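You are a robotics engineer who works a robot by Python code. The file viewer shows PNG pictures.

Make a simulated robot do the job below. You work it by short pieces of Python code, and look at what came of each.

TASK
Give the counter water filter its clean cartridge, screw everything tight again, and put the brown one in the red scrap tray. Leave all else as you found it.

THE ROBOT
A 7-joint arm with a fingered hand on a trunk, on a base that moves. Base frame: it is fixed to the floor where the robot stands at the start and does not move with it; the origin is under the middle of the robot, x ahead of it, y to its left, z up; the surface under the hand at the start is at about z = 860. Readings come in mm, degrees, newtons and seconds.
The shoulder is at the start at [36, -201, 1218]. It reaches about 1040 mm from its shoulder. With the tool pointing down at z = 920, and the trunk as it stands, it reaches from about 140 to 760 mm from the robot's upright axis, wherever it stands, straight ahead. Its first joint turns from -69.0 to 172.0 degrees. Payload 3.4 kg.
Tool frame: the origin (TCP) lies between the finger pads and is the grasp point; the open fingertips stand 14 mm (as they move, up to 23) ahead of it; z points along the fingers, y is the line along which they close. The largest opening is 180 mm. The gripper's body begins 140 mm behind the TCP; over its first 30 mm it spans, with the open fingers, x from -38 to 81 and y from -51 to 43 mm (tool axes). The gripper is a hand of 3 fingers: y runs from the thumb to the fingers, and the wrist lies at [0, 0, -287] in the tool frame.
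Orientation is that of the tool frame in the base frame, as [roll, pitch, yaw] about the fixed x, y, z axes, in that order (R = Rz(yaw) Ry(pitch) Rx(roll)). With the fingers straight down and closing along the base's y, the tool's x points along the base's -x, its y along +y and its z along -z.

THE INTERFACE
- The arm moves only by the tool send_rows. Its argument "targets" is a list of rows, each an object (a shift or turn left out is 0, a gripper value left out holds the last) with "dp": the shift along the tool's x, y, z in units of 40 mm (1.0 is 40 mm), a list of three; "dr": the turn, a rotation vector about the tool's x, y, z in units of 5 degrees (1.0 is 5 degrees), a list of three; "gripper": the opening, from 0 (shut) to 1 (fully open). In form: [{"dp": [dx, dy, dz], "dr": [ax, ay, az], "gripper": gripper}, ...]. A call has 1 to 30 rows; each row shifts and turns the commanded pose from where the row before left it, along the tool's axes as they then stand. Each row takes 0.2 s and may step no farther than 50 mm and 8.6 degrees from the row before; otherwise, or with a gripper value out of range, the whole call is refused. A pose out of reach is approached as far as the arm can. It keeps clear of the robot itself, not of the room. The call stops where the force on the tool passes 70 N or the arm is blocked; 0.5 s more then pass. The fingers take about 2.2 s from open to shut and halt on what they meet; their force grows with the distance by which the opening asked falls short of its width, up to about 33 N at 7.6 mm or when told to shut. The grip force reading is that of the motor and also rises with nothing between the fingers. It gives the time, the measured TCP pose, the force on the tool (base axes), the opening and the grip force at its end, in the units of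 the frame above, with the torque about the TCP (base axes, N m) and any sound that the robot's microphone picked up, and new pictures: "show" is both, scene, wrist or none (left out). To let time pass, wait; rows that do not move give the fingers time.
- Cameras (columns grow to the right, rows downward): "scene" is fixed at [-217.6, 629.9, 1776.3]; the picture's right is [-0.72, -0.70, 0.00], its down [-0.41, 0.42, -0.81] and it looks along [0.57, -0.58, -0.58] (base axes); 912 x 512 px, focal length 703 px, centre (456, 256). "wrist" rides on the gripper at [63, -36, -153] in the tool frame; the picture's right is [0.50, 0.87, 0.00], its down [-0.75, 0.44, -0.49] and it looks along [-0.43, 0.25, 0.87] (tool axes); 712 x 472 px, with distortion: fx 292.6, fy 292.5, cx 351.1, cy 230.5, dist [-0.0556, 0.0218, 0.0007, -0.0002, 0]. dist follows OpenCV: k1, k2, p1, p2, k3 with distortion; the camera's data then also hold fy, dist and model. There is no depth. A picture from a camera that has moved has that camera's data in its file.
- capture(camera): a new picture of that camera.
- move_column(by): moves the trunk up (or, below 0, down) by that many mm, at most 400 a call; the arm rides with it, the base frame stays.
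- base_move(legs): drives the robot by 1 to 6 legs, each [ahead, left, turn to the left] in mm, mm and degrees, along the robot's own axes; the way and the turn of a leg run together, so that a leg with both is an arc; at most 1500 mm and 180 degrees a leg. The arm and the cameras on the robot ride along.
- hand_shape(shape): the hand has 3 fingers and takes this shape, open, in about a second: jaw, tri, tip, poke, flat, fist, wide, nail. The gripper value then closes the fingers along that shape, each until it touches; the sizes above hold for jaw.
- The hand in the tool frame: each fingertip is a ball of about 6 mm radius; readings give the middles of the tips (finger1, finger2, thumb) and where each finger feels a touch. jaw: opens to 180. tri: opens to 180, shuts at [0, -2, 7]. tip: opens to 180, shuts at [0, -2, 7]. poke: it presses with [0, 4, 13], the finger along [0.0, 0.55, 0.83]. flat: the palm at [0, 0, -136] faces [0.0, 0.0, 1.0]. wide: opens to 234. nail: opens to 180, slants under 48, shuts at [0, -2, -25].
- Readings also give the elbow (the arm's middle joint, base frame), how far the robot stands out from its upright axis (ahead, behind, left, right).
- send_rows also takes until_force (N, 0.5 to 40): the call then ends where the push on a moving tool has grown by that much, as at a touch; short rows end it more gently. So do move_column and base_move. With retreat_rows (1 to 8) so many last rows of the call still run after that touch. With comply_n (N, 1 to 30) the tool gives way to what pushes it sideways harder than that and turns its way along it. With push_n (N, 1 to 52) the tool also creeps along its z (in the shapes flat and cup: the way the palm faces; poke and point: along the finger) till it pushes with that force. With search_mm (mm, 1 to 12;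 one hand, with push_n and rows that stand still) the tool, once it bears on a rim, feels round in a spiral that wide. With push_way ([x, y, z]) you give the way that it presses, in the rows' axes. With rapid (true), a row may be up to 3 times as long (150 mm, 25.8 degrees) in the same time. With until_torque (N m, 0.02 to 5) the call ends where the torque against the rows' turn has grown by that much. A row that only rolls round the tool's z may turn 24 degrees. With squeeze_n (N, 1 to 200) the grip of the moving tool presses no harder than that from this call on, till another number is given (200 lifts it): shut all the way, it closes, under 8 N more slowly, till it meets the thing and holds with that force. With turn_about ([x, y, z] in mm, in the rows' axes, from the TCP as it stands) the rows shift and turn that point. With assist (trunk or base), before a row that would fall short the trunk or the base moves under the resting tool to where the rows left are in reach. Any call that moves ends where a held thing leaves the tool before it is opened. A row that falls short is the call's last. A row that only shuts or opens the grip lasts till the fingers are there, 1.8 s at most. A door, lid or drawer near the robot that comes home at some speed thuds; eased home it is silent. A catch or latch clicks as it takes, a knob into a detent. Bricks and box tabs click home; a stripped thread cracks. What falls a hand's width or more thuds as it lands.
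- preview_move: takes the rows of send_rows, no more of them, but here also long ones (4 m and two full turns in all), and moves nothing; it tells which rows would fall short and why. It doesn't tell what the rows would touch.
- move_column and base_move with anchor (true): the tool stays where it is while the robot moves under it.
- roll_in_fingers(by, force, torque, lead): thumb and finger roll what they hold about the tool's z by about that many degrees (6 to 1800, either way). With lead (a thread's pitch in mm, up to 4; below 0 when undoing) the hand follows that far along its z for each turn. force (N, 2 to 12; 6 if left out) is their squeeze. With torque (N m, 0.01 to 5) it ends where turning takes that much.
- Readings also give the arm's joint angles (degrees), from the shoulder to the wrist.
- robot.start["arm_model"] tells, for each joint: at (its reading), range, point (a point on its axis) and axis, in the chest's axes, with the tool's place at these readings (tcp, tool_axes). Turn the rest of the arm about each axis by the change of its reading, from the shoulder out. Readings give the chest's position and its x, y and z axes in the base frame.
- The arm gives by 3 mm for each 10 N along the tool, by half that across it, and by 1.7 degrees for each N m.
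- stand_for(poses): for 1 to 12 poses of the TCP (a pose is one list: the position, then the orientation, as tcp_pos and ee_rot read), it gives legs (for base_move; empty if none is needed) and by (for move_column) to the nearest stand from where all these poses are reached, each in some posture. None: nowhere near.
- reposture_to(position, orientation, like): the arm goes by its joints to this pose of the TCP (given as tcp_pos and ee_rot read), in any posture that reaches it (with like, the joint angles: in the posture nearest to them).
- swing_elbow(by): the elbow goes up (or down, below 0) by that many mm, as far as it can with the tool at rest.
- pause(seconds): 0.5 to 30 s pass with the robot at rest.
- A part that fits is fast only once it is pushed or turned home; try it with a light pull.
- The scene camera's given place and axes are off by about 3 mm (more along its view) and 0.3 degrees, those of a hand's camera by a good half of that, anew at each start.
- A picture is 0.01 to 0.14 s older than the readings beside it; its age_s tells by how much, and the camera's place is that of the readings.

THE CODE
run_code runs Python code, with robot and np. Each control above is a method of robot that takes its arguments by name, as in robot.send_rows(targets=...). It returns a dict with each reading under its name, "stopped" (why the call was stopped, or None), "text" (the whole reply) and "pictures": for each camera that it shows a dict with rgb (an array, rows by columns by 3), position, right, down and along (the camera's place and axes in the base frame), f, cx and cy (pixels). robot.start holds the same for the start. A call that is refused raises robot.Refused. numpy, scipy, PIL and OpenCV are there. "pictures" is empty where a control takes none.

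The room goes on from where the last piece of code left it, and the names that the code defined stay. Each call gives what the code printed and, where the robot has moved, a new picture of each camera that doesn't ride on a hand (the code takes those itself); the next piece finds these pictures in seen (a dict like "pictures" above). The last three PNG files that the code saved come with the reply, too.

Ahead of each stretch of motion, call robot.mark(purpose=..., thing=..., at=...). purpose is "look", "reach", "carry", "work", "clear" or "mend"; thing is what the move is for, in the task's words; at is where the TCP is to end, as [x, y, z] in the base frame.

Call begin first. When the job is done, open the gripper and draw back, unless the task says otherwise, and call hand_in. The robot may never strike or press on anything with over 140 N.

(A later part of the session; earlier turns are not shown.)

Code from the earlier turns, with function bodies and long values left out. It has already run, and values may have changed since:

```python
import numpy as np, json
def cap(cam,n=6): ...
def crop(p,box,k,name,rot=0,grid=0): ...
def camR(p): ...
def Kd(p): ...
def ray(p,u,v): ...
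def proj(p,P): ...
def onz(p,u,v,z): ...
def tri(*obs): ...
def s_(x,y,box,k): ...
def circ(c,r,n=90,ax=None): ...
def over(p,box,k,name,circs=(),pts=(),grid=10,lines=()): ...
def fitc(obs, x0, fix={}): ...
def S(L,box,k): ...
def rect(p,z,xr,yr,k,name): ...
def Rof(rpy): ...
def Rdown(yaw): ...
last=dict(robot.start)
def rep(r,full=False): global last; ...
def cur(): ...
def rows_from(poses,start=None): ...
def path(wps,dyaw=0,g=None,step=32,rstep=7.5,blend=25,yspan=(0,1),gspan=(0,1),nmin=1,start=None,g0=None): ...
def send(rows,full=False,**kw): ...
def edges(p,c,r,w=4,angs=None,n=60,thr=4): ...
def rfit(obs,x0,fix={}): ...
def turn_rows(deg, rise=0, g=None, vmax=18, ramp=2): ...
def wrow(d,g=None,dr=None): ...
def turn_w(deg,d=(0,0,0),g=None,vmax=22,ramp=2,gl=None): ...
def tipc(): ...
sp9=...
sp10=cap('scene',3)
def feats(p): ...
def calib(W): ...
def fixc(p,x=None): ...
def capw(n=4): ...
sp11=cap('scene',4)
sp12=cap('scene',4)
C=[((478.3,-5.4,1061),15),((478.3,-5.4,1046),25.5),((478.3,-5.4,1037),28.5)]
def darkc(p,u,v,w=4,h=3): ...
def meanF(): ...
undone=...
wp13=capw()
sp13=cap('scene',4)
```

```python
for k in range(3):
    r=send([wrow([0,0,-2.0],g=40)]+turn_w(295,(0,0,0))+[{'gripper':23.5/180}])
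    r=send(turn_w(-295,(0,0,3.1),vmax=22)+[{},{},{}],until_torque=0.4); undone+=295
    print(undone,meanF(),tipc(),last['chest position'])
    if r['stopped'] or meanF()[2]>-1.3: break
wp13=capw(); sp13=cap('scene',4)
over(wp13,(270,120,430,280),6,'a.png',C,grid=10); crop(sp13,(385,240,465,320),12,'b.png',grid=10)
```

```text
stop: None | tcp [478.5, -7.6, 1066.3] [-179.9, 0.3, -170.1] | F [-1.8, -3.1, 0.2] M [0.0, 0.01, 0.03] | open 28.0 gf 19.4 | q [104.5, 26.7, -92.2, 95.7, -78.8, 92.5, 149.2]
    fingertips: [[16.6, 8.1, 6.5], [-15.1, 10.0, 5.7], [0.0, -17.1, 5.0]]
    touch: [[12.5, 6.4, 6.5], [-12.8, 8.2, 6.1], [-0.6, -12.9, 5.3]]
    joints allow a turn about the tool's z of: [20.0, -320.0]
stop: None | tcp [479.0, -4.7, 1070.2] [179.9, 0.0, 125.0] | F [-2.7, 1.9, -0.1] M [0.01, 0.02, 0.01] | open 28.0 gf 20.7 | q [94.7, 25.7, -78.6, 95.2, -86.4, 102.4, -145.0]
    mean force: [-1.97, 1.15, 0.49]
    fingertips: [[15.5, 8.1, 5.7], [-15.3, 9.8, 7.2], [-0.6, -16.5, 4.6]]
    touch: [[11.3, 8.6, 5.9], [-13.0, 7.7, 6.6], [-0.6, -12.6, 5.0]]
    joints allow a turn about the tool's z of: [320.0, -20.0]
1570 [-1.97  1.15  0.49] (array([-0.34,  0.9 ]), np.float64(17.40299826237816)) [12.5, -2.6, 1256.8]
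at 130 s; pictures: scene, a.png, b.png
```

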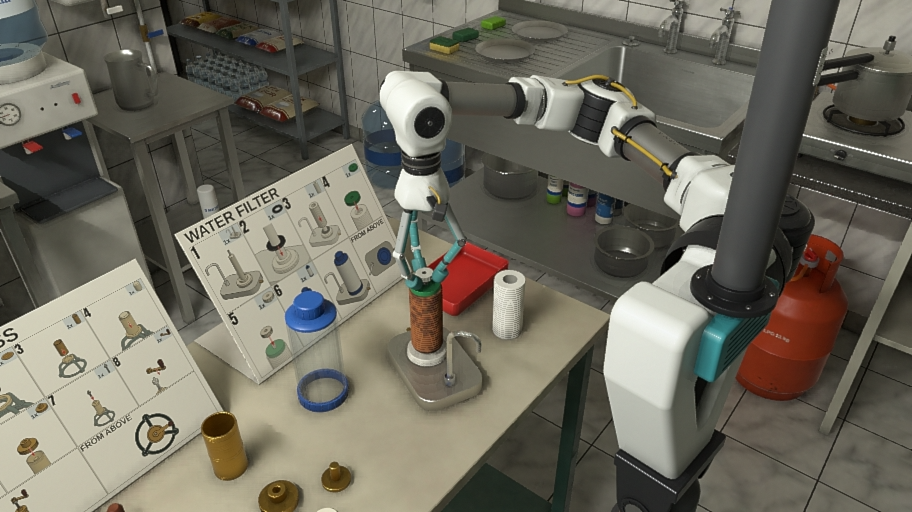

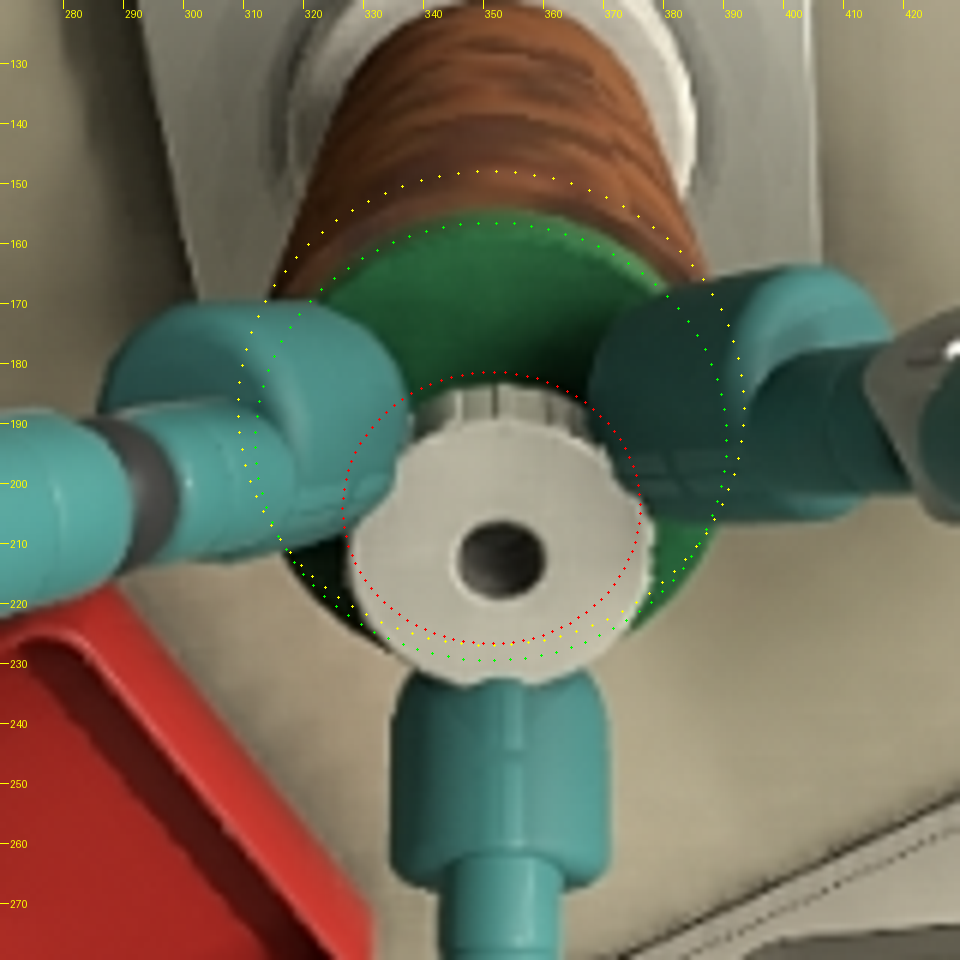

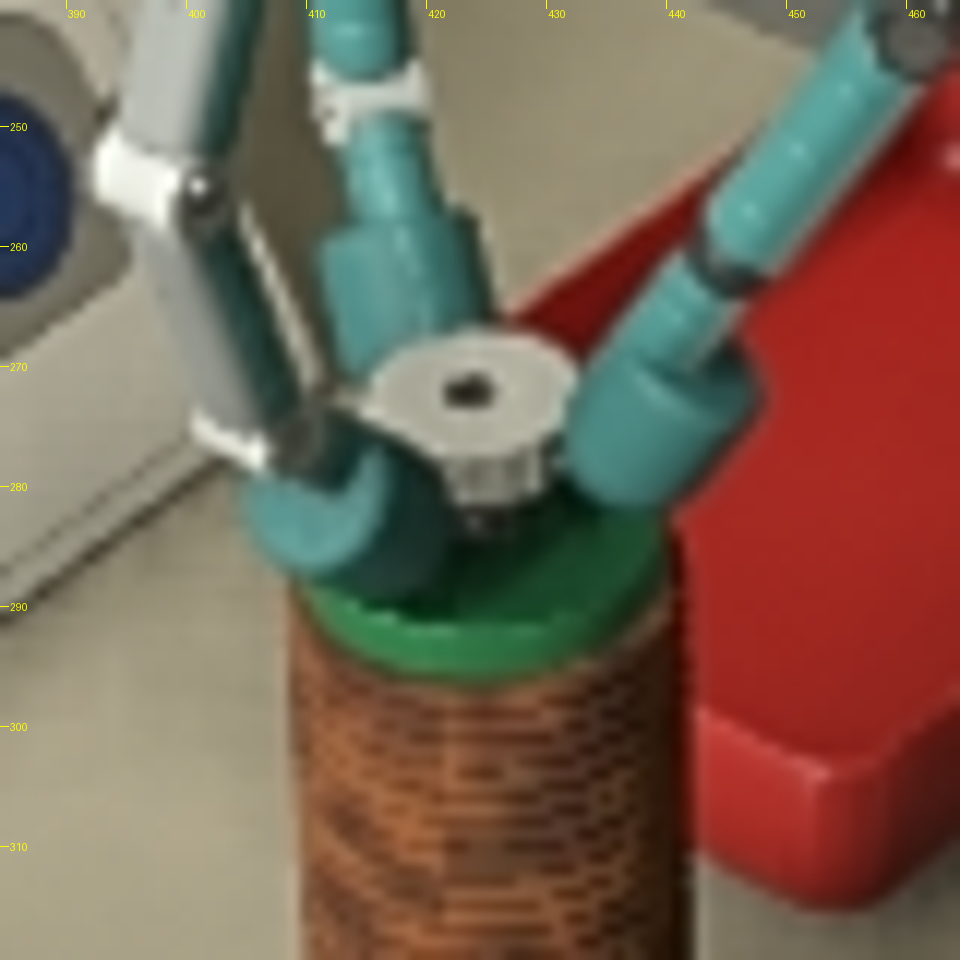

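```python
robot.mark(purpose='carry',thing='cartridge nut',at=[425,175,875])
r=send([wrow([-0.3,0.3,3]),wrow([0,0,4]),wrow([0,0,5]),wrow([0,0,5])],until_force=6)
wp14=capw(); sp14=cap('scene',4)
over(wp14,(270,120,430,280),6,'a.png',C,grid=10); crop(sp14,(385,240,465,320),12,'b.png',grid=10)
```

```text
stop: None | tcp [478.2, -5.3, 1087.5] [179.9, 0.1, 124.9] | F [0.1, 0.5, -0.5] M [-0.01, 0.0, -0.01] | open 28.1 gf 19.6 | q [96.0, 25.3, -77.8, 94.4, -85.2, 103.7, -144.9]
    fingertips: [[14.7, 8.6, 5.8], [-17.4, 9.4, 6.7], [-0.6, -16.5, 4.6]]
    touch: [[9.2, 8.2, 6.6], [-14.0, 7.3, 7.1], [-0.7, -13.1, 5.4]]
    joints allow a turn about the tool's z of: [320.0, -20.0]
at 131 s; pictures: scene, a.png, b.png
```

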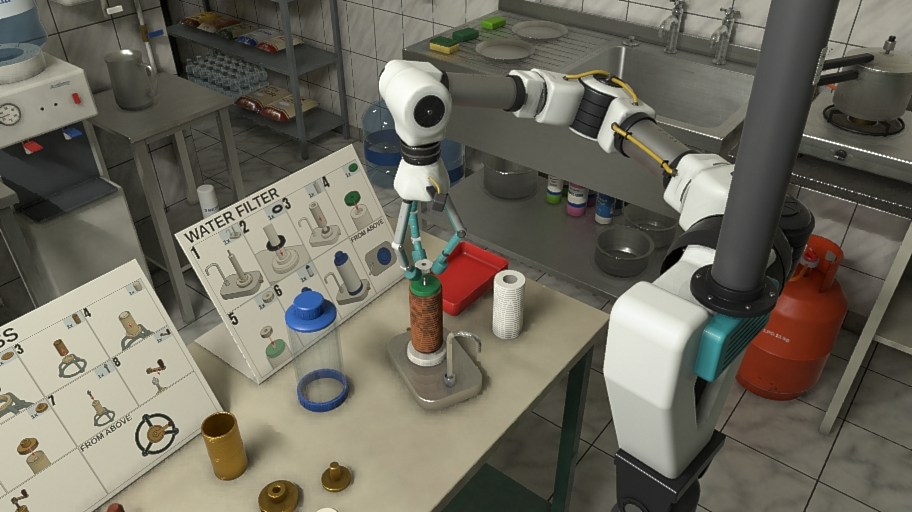

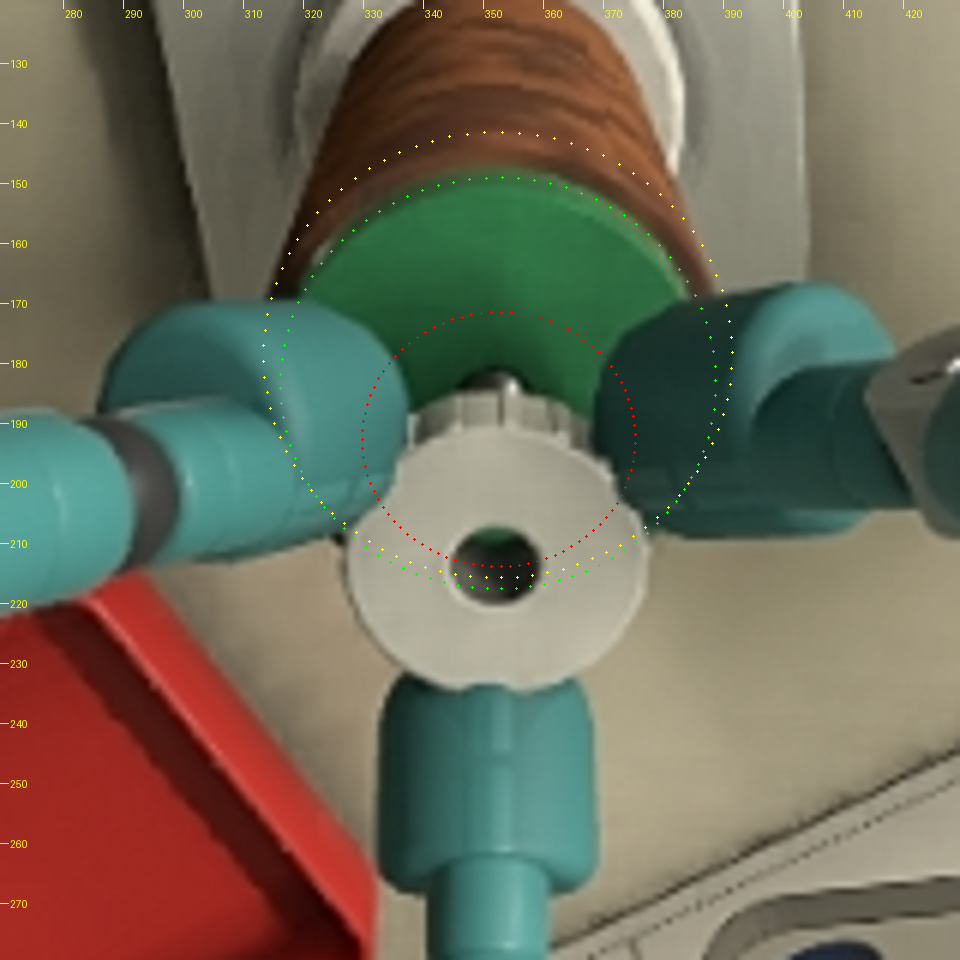

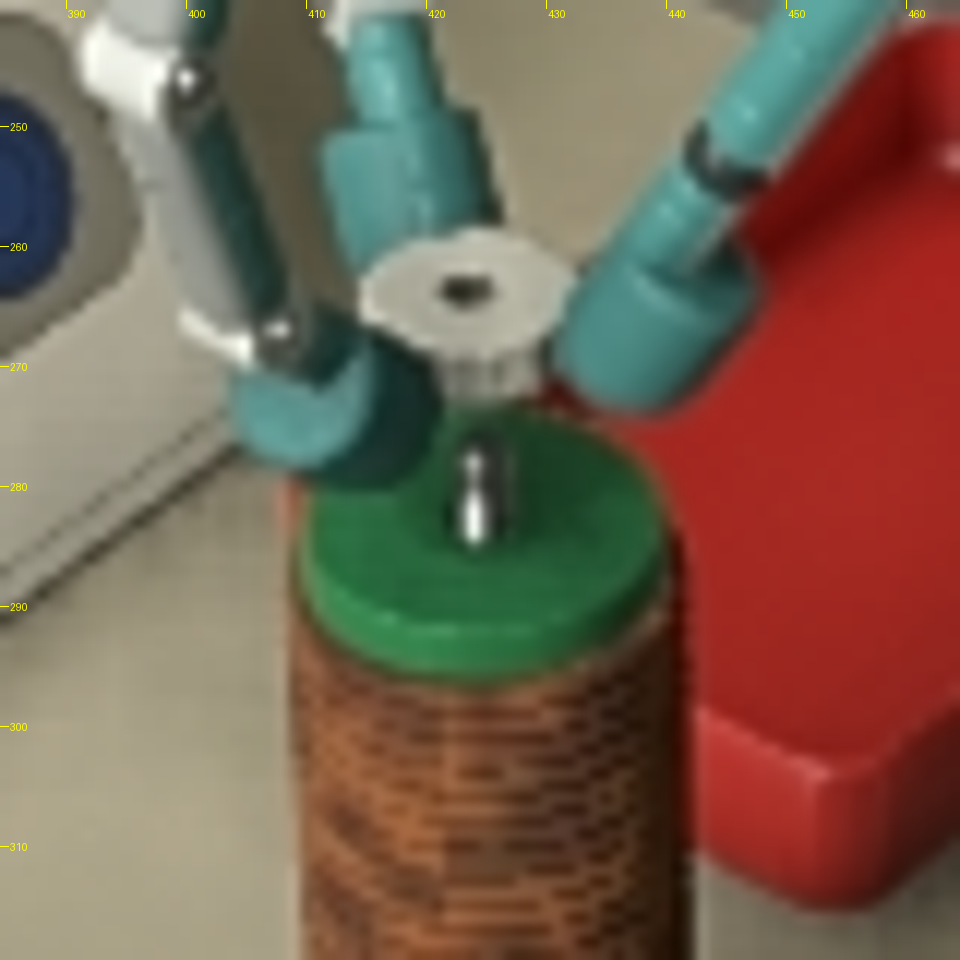

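```python
rows=path([(472,18,1100),(440,125,1070),(425,172,960),(425,172,884)],step=36,blend=40)
pv=robot.preview_move(targets=rows)['text']; print(len(rows),pv)
if pv.startswith('every'):
    r=send(rows)
    r=send([wrow([0,0,-3])]+[wrow([0,0,-1.5])]*10,True,until_force=2.5)
    wp15=capw(); sp15=cap('scene',4)
    crop(wp15,(270,120,430,280),6,'a.png',grid=10); u,v=proj(sp15,last['tcp_pos'])[0].astype(int); crop(sp15,(u-40,v-40,u+40,v+30),12,'b.png',grid=10)
```

```text
12 every row is in reach
fingertips at the last pose, as now bent (base frame): [[426.0, 188.0, 877.0], [443.0, 162.0, 876.0], [413.0, 162.0, 878.0]]
stop: None | tcp [426.8, 171.6, 882.5] [179.9, 0.1, 124.9] | F [0.3, -0.1, 0.6] M [-0.01, -0.02, 0.0] | open 27.7 gf 17.4 | q [86.0, 1.9, -93.9, 84.6, -95.9, 85.4, -131.7]
    fingertips: [[15.2, 8.7, 5.6], [-15.1, 8.7, 6.1], [-0.6, -17.4, 5.1]]
    touch: [[11.6, 8.3, 6.2], [-14.5, 7.5, 6.6], [-1.4, -13.5, 5.2]]
    joints allow a turn about the tool's z of: [310.0, -40.0]
clock: 137.3
tcp_pos: [425.6, 171.7, 875.0]
ee_rot: [179.9, 0.1, 124.9]
contact_force: [0.0, 0.3, -0.5]
moment: [0.01, -0.02, -0.02]
opening: 28.3
gripper_force: 19.5
shape: tip
fingertips: [[15.1, 7.7, 5.9], [-15.1, 8.7, 6.1], [-0.1, -15.8, 5.4]]
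touch: [[11.5, 7.6, 6.3], [-13.5, 7.7, 5.5], [-1.3, -13.1, 5.8]]
joint angles: [85.4, 1.9, -94.4, 84.4, -96.5, 84.8, -131.9]
elbow: [413.6, -180.4, 1201.3]
joints allow a turn about the tool's z of: [310.0, -40.0]
trunk travel left (down, up): [-353.0, 189.0]
robot x, y, heading: [2.0, -0.7, 0.1]
stands out: [534.0, 256.0, 241.0, 267.0]
chest position: [14.7, -1.8, 1246.6]
chest axes: [[0.9993, 0.0001, -0.0379], [0.0, 1.0, 0.0013], [0.0379, -0.0013, 0.9993]]
stopped in row 7: the force on the tool changed by as much as was asked; the commanded pose now lies on the row's line, as far along as the tool got
at 137 s; pictures: scene, a.png, b.png
```

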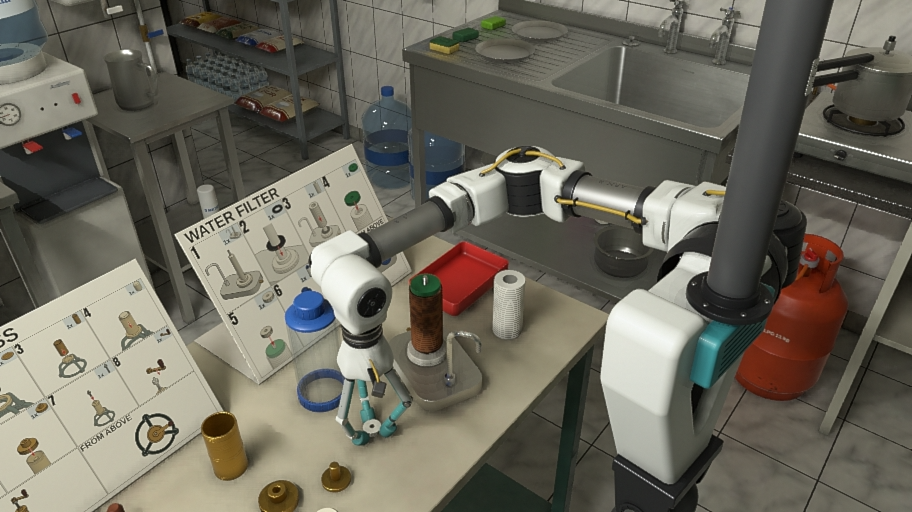

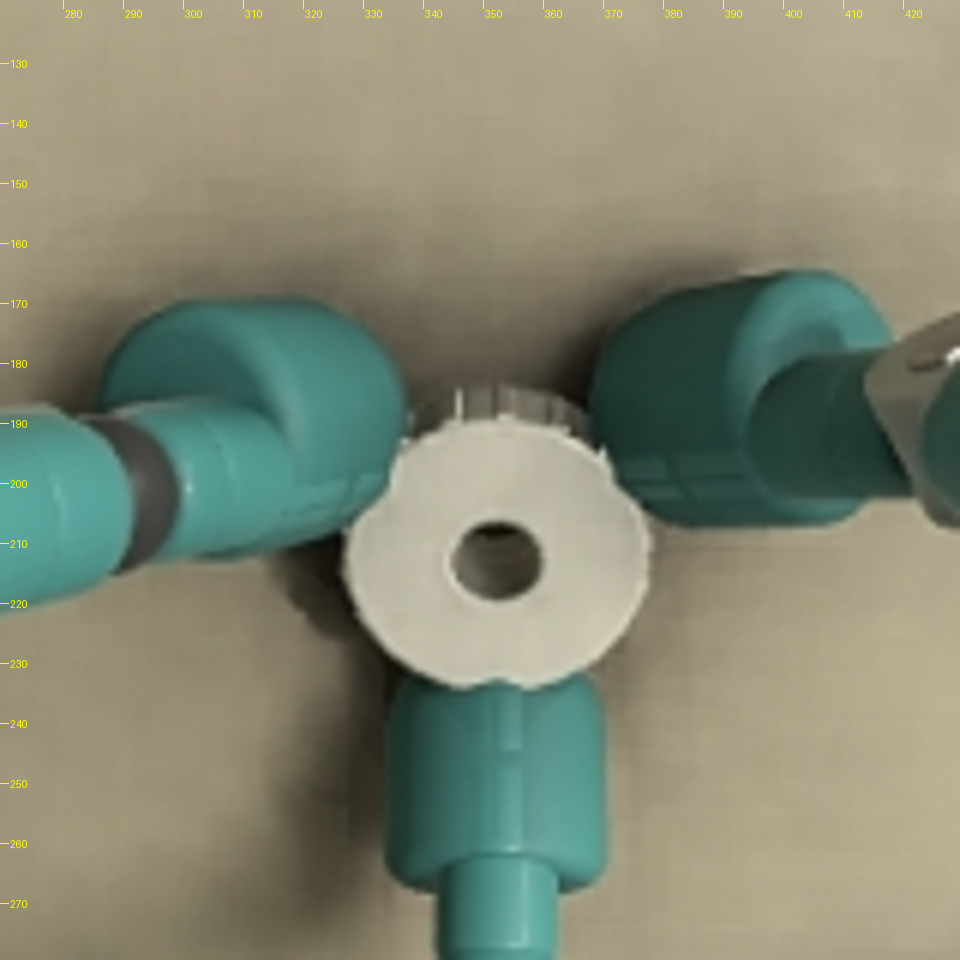

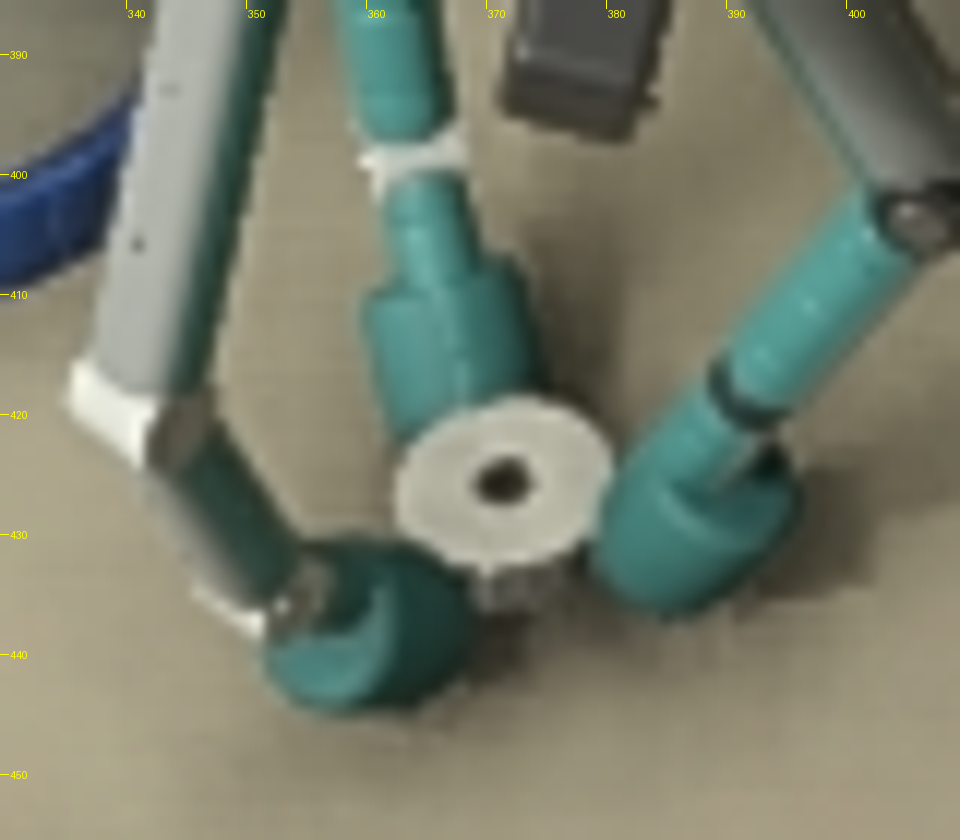

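```python
robot.mark(purpose='clear',thing='cartridge nut',at=[425.6,171.7,905])
r=send([{'gripper':34/180},wrow([0,0,2],g=46),wrow([0,0,10],g=50),wrow([0,0,22],g=52)])
wp16=capw(); nut_tcp=np.array([425.6,171.7,875.0])
robot.mark(purpose='reach',thing='green disc',at=[478.4,-5.6,1050.5])
r=send(path([(426,170,990),(440,125,1085),(474,10,1105),(478.4,-5.6,1082)],g=68,step=36,blend=40))
wp17=capw(6); sp17=cap('scene',4)
C=[((478.4,-5.6,1061),4),((478.4,-5.6,1046),25.5),((478.4,-5.6,1037.5),28.5),((478.4,-5.6,1046),4)]
over(wp17,(290,120,420,250),8,'a.png',C,grid=10); over(wp16,(290,120,420,250),7,'b.png',[((425.6,171.7,875),15)],grid=10)
crop(sp17,(340,240,470,450),5,'c.png',grid=10)
```

```text
stop: None | tcp [426.2, 172.1, 908.3] [179.9, 0.1, 124.9] | F [0.2, 0.2, -0.2] M [-0.01, -0.01, -0.01] | open 53.1 gf 0.0 | q [87.9, 2.1, -92.4, 85.4, -94.2, 87.2, -131.4]
    fingertips: [[27.2, 16.9, 7.6], [-27.8, 15.4, 6.7], [0.8, -31.9, 7.2]]
    joints allow a turn about the tool's z of: [310.0, -40.0]
stop: None | tcp [477.9, -6.6, 1082.5] [179.9, 0.1, 124.9] | F [0.1, -1.1, 0.4] M [-0.02, 0.03, -0.02] | open 68.4 gf 0.0 | q [100.7, 25.9, -81.3, 94.6, -81.6, 101.7, -144.8]
    fingertips: [[33.4, 19.9, 6.6], [-35.0, 19.2, 6.4], [-1.4, -39.3, 6.9]]
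    joints allow a turn about the tool's z of: [340.0, -20.0]
at 142 s; pictures: scene, a.png, b.png, c.png
```

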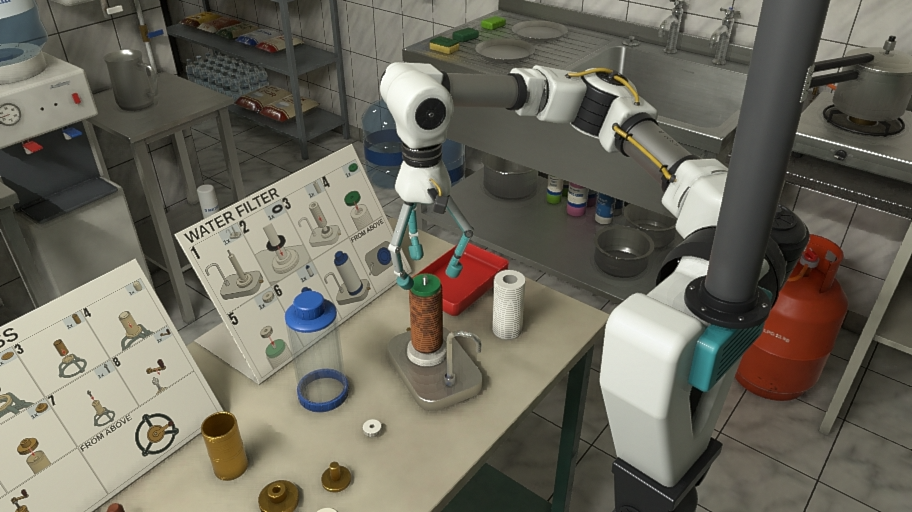

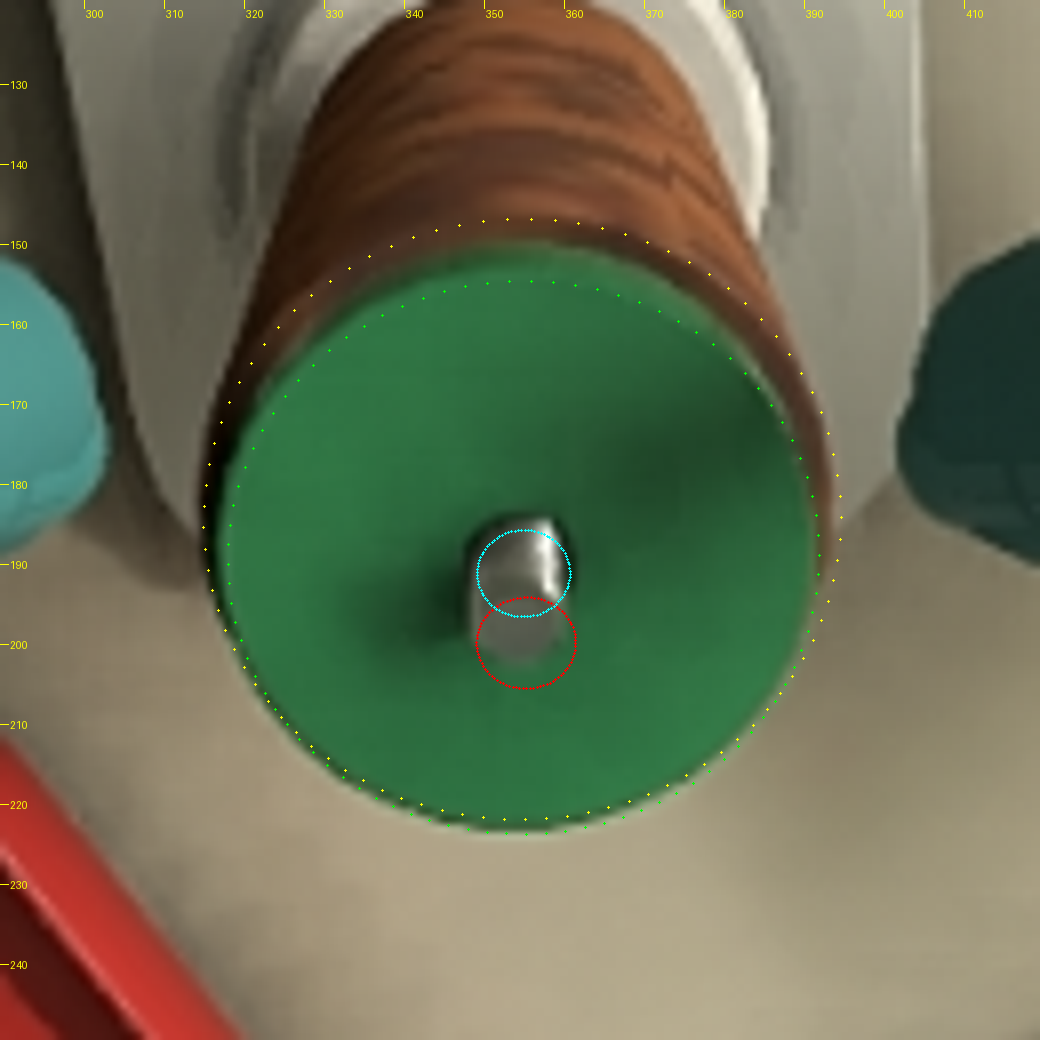

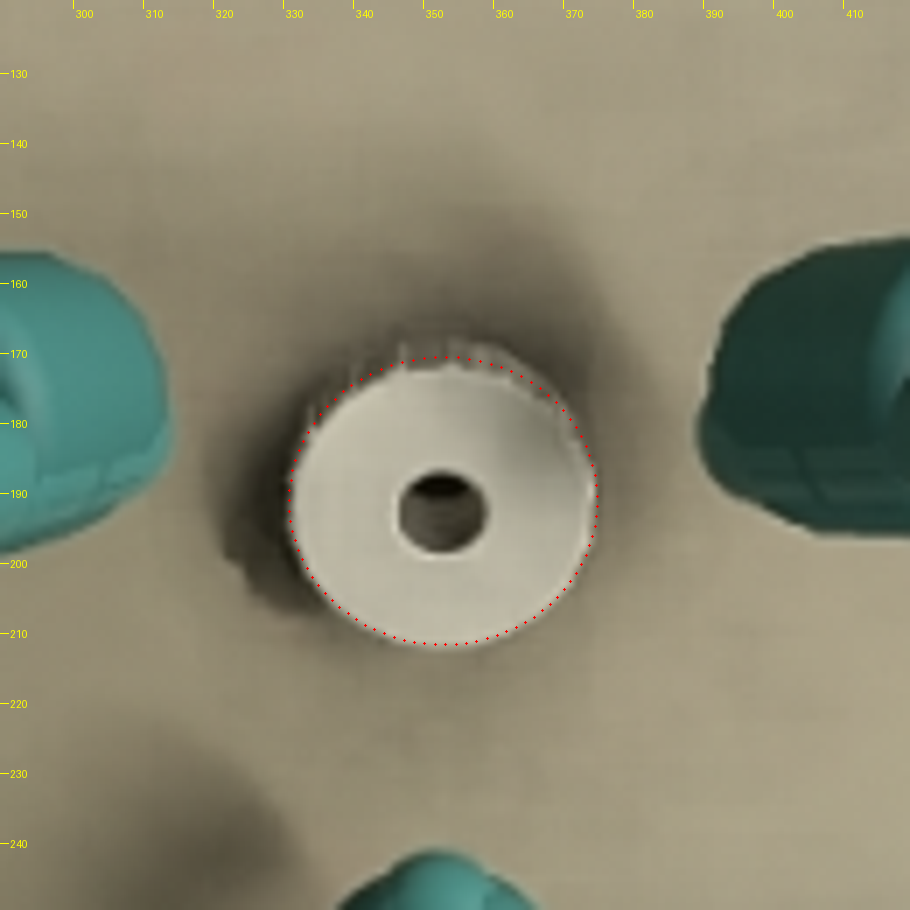

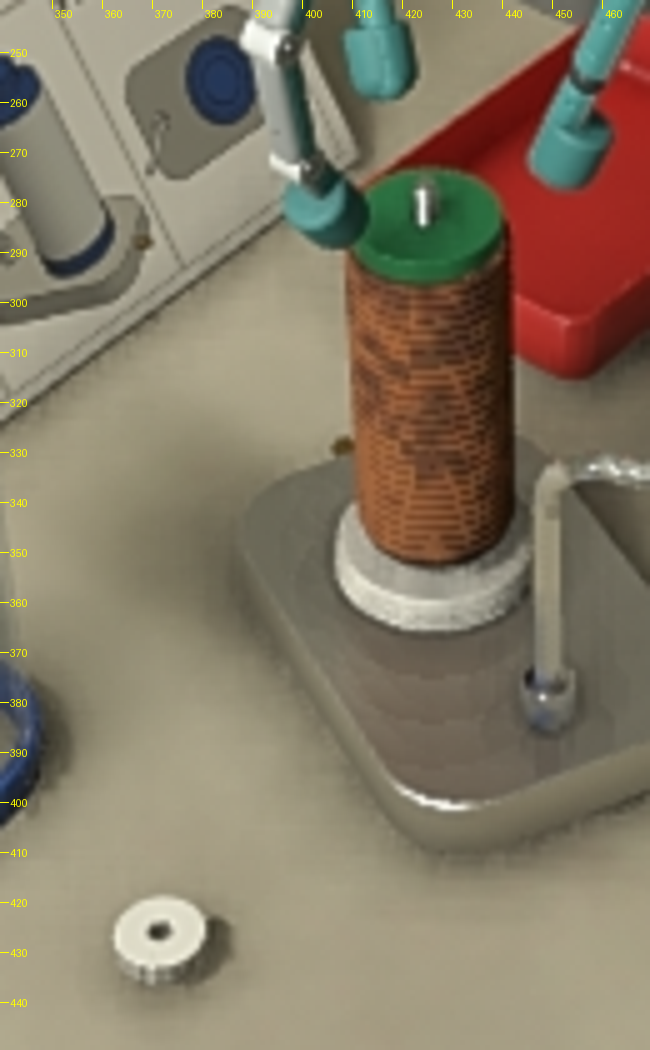

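```python
r=send(path([(478.0,-5.7,1051.3)],g=64,step=12))
wp18=capw(4)
if abs(last['tcp_pos'][2]-1050.5)<1.0:
    r=send([{'gripper':46/180},{},{}]); print(tipc())
wp19=capw(4); sp19=cap('scene',4)
over(wp19,(280,130,430,280),7,'a.png',C,grid=10); crop(sp19,(385,240,465,320),12,'b.png',grid=10)
```

```text
stop: None | tcp [478.3, -6.7, 1052.3] [179.9, 0.1, 124.9] | F [0.0, 0.7, 0.3] M [0.0, -0.02, -0.01] | open 64.2 gf 0.1 | q [97.1, 26.2, -81.3, 95.9, -84.8, 100.4, -144.4]
    fingertips: [[32.9, 19.0, 6.9], [-32.9, 18.8, 6.3], [-0.3, -38.3, 7.9]]
    joints allow a turn about the tool's z of: [320.0, -20.0]
at 143 s; pictures: scene, a.png, b.png
```

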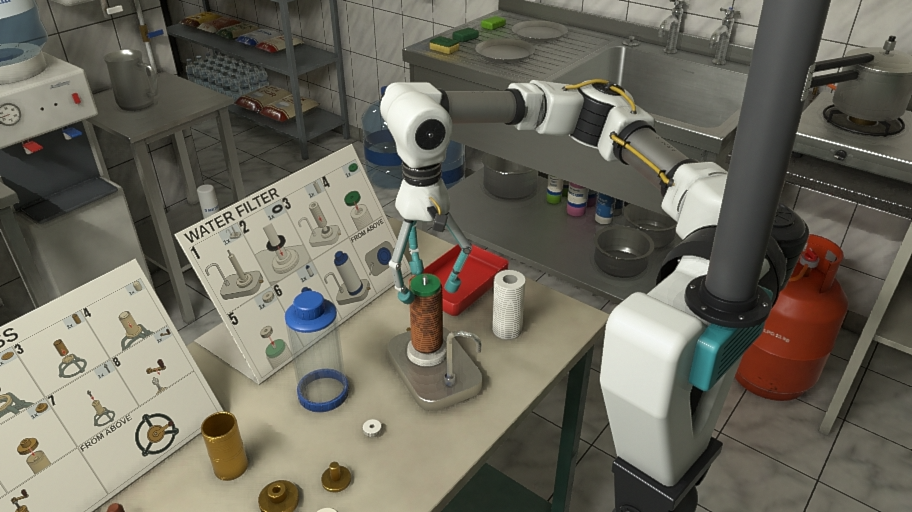

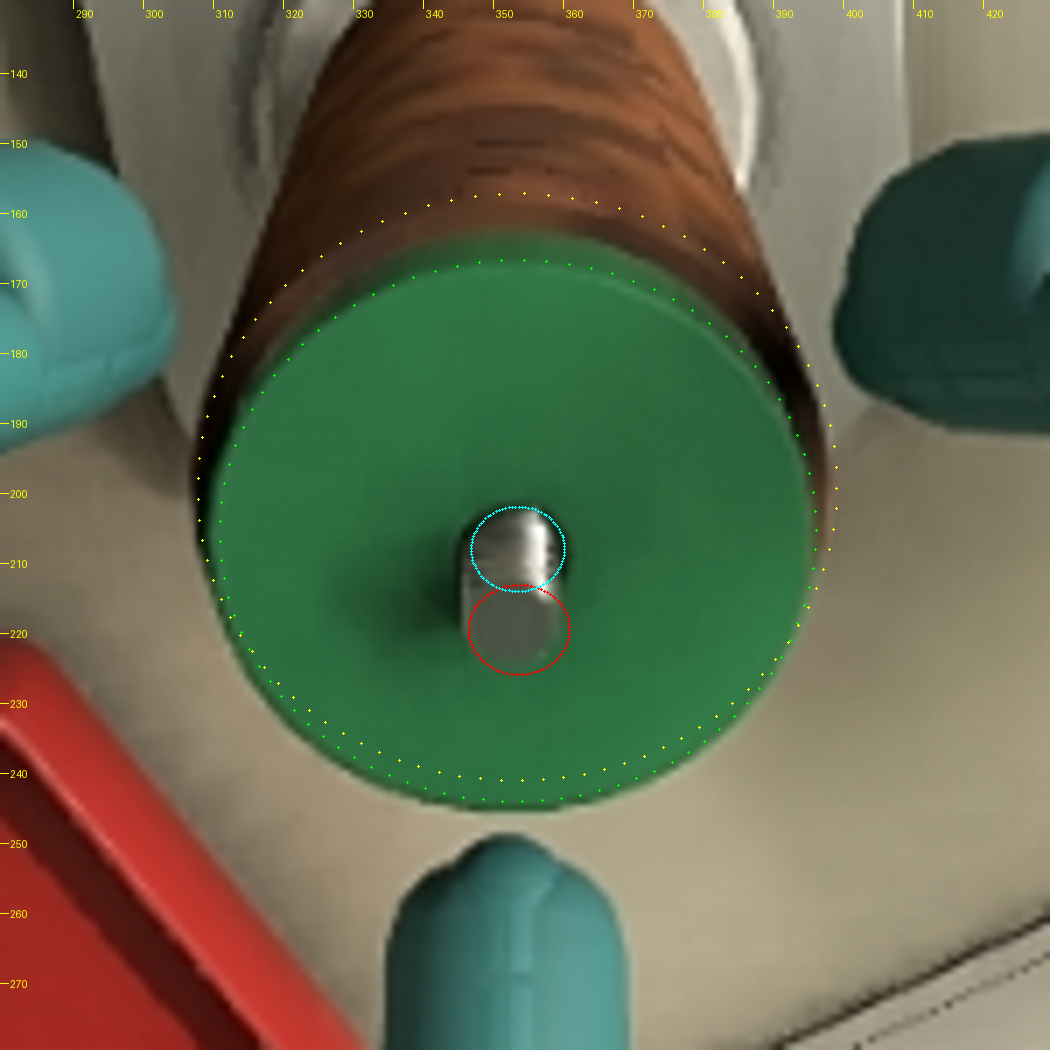

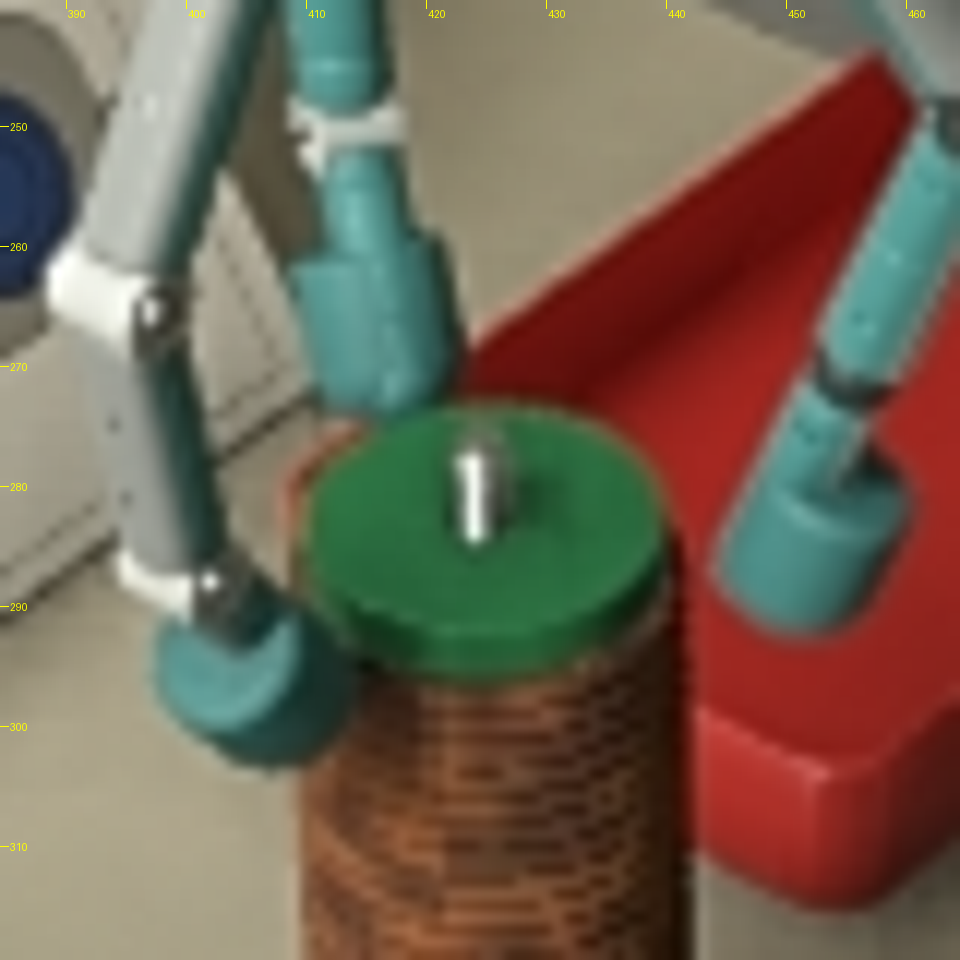

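```python
r=send([wrow([0,0.3,-2.0],g=60),{'gripper':46/180},{},{}]); print(tipc())
wp19=capw(4); sp19=cap('scene',4)
over(wp19,(280,130,430,280),7,'a.png',C,grid=10); crop(sp19,(385,240,465,320),12,'b.png',grid=10)
```

```text
stop: None | tcp [478.6, -6.2, 1051.9] [179.8, 0.0, 124.9] | F [-0.1, 0.0, 5.6] M [0.0, 0.06, 0.0] | open 46.7 gf 5.8 | q [97.0, 26.2, -81.3, 95.8, -84.9, 100.2, -144.5]
    mean force: [0.38, 0.3, 4.39]
    fingertips: [[24.9, 14.0, 5.5], [-24.0, 13.3, 6.6], [0.0, -28.1, 6.4]]
    touch: [[23.4, 12.2, 7.9], [-22.6, 13.9, 8.9], [0.1, -25.0, 7.3]]
    joints allow a turn about the tool's z of: [320.0, -20.0]
(array([ 0.65, -0.07]), np.float64(28.03868819775317))
at 145 s; pictures: scene, a.png, b.png
```

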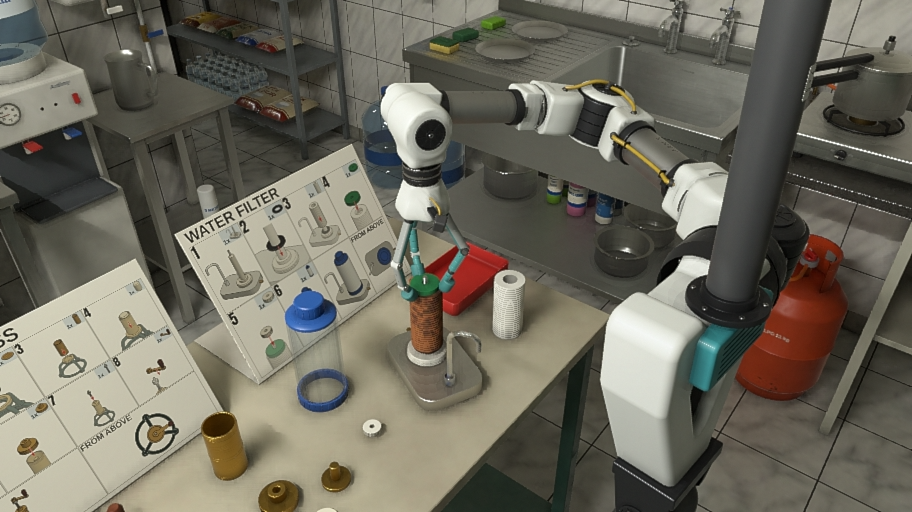

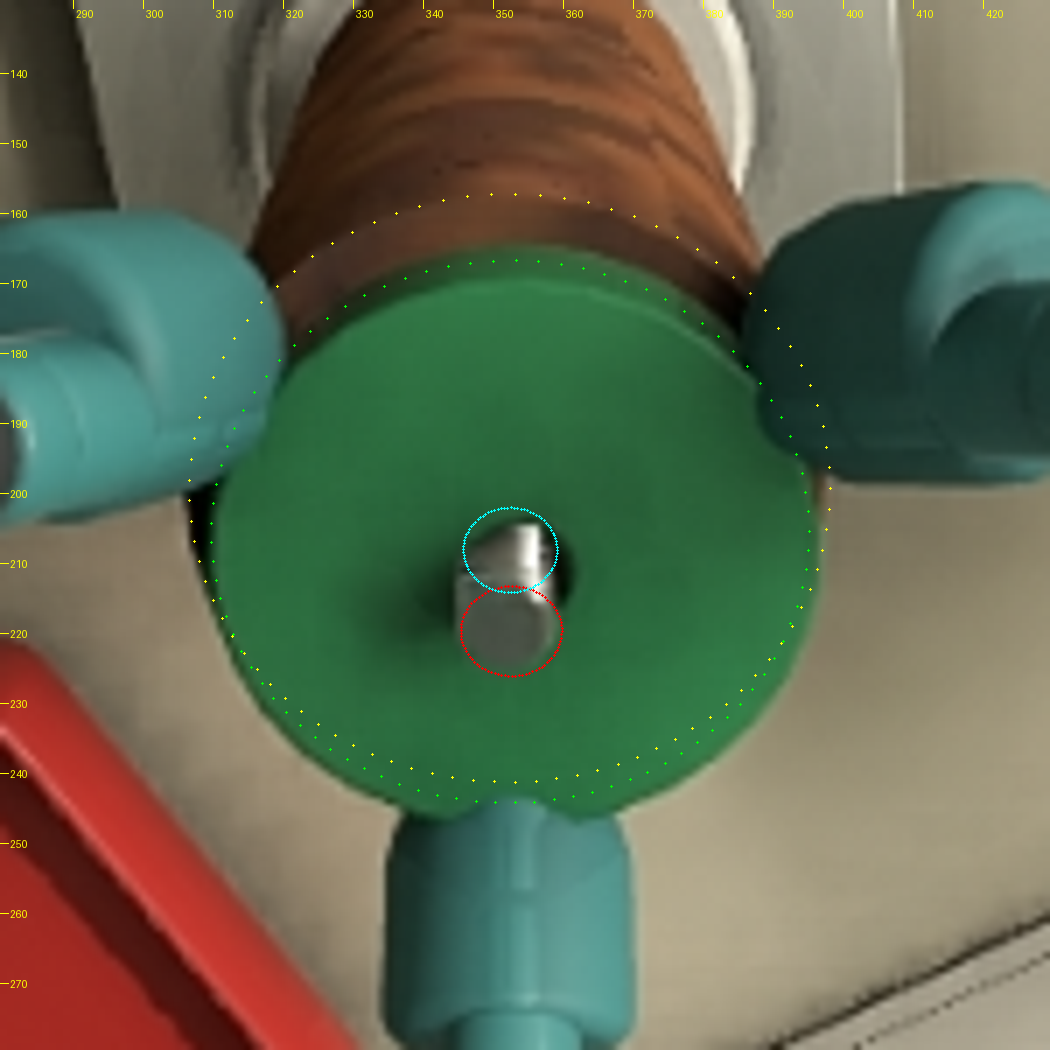

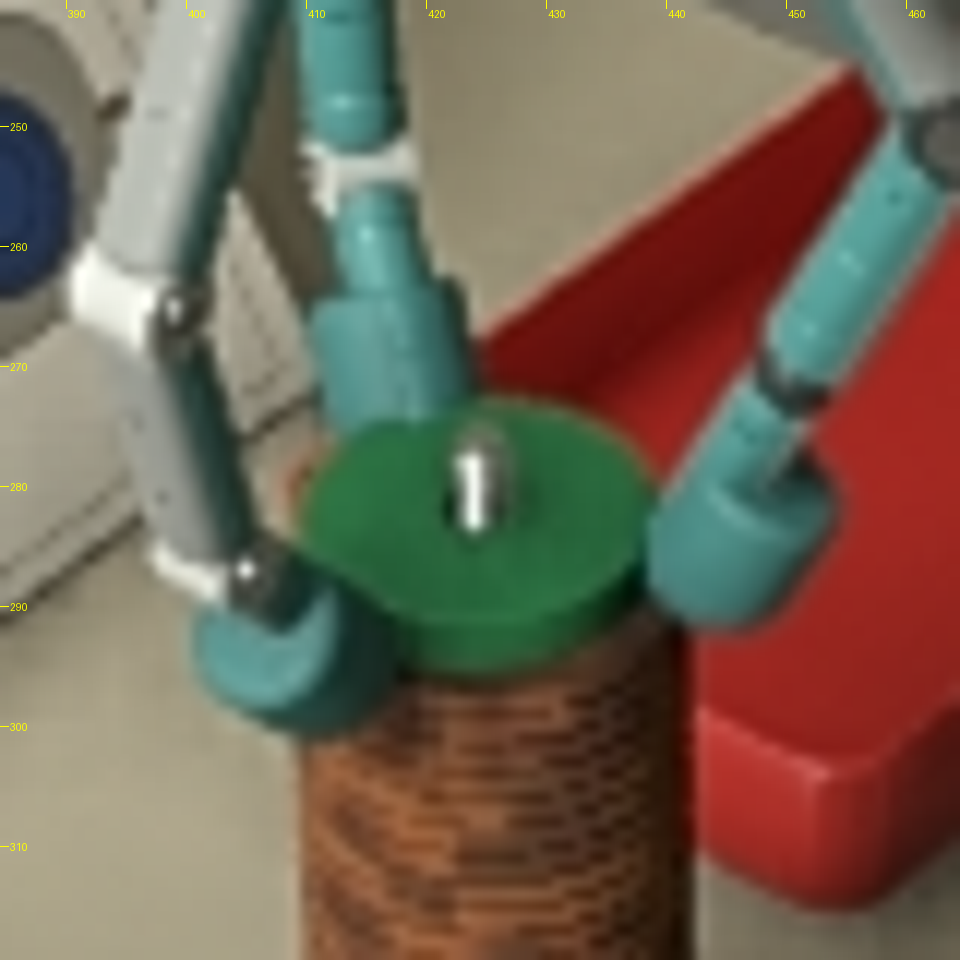

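```python
robot.mark(purpose='carry',thing='green disc',at=[345,150,874])
r=send([wrow([0,0,1.5],g=42.5),wrow([0,0,3]),wrow([0,0,5]),wrow([0,0,5]),wrow([0,0,5]),wrow([0,0,5]),wrow([0,0,5])],until_force=12); print(tipc())
wp20=capw(4); sp20=cap('scene',4)
over(wp20,(280,130,430,280),7,'a.png',C,grid=10); crop(sp20,(385,240,465,320),12,'b.png',grid=10)
```

```text
stop: None | tcp [478.1, -5.6, 1077.8] [179.9, 0.1, 124.9] | F [-0.5, -0.2, -1.8] M [0.0, 0.01, 0.0] | open 46.9 gf 18.2 | q [99.1, 25.6, -80.0, 94.6, -83.0, 102.4, -144.7]
    fingertips: [[24.9, 14.0, 5.5], [-23.9, 15.0, 7.1], [0.0, -26.9, 5.8]]
    touch: [[24.1, 13.2, 9.3], [-22.2, 14.7, 9.5], [-1.2, -26.3, 8.2]]
    joints allow a turn about the tool's z of: [320.0, -20.0]
(array([0.22, 0.99]), np.float64(27.894574020389765))
at 147 s; pictures: scene, a.png, b.png
```

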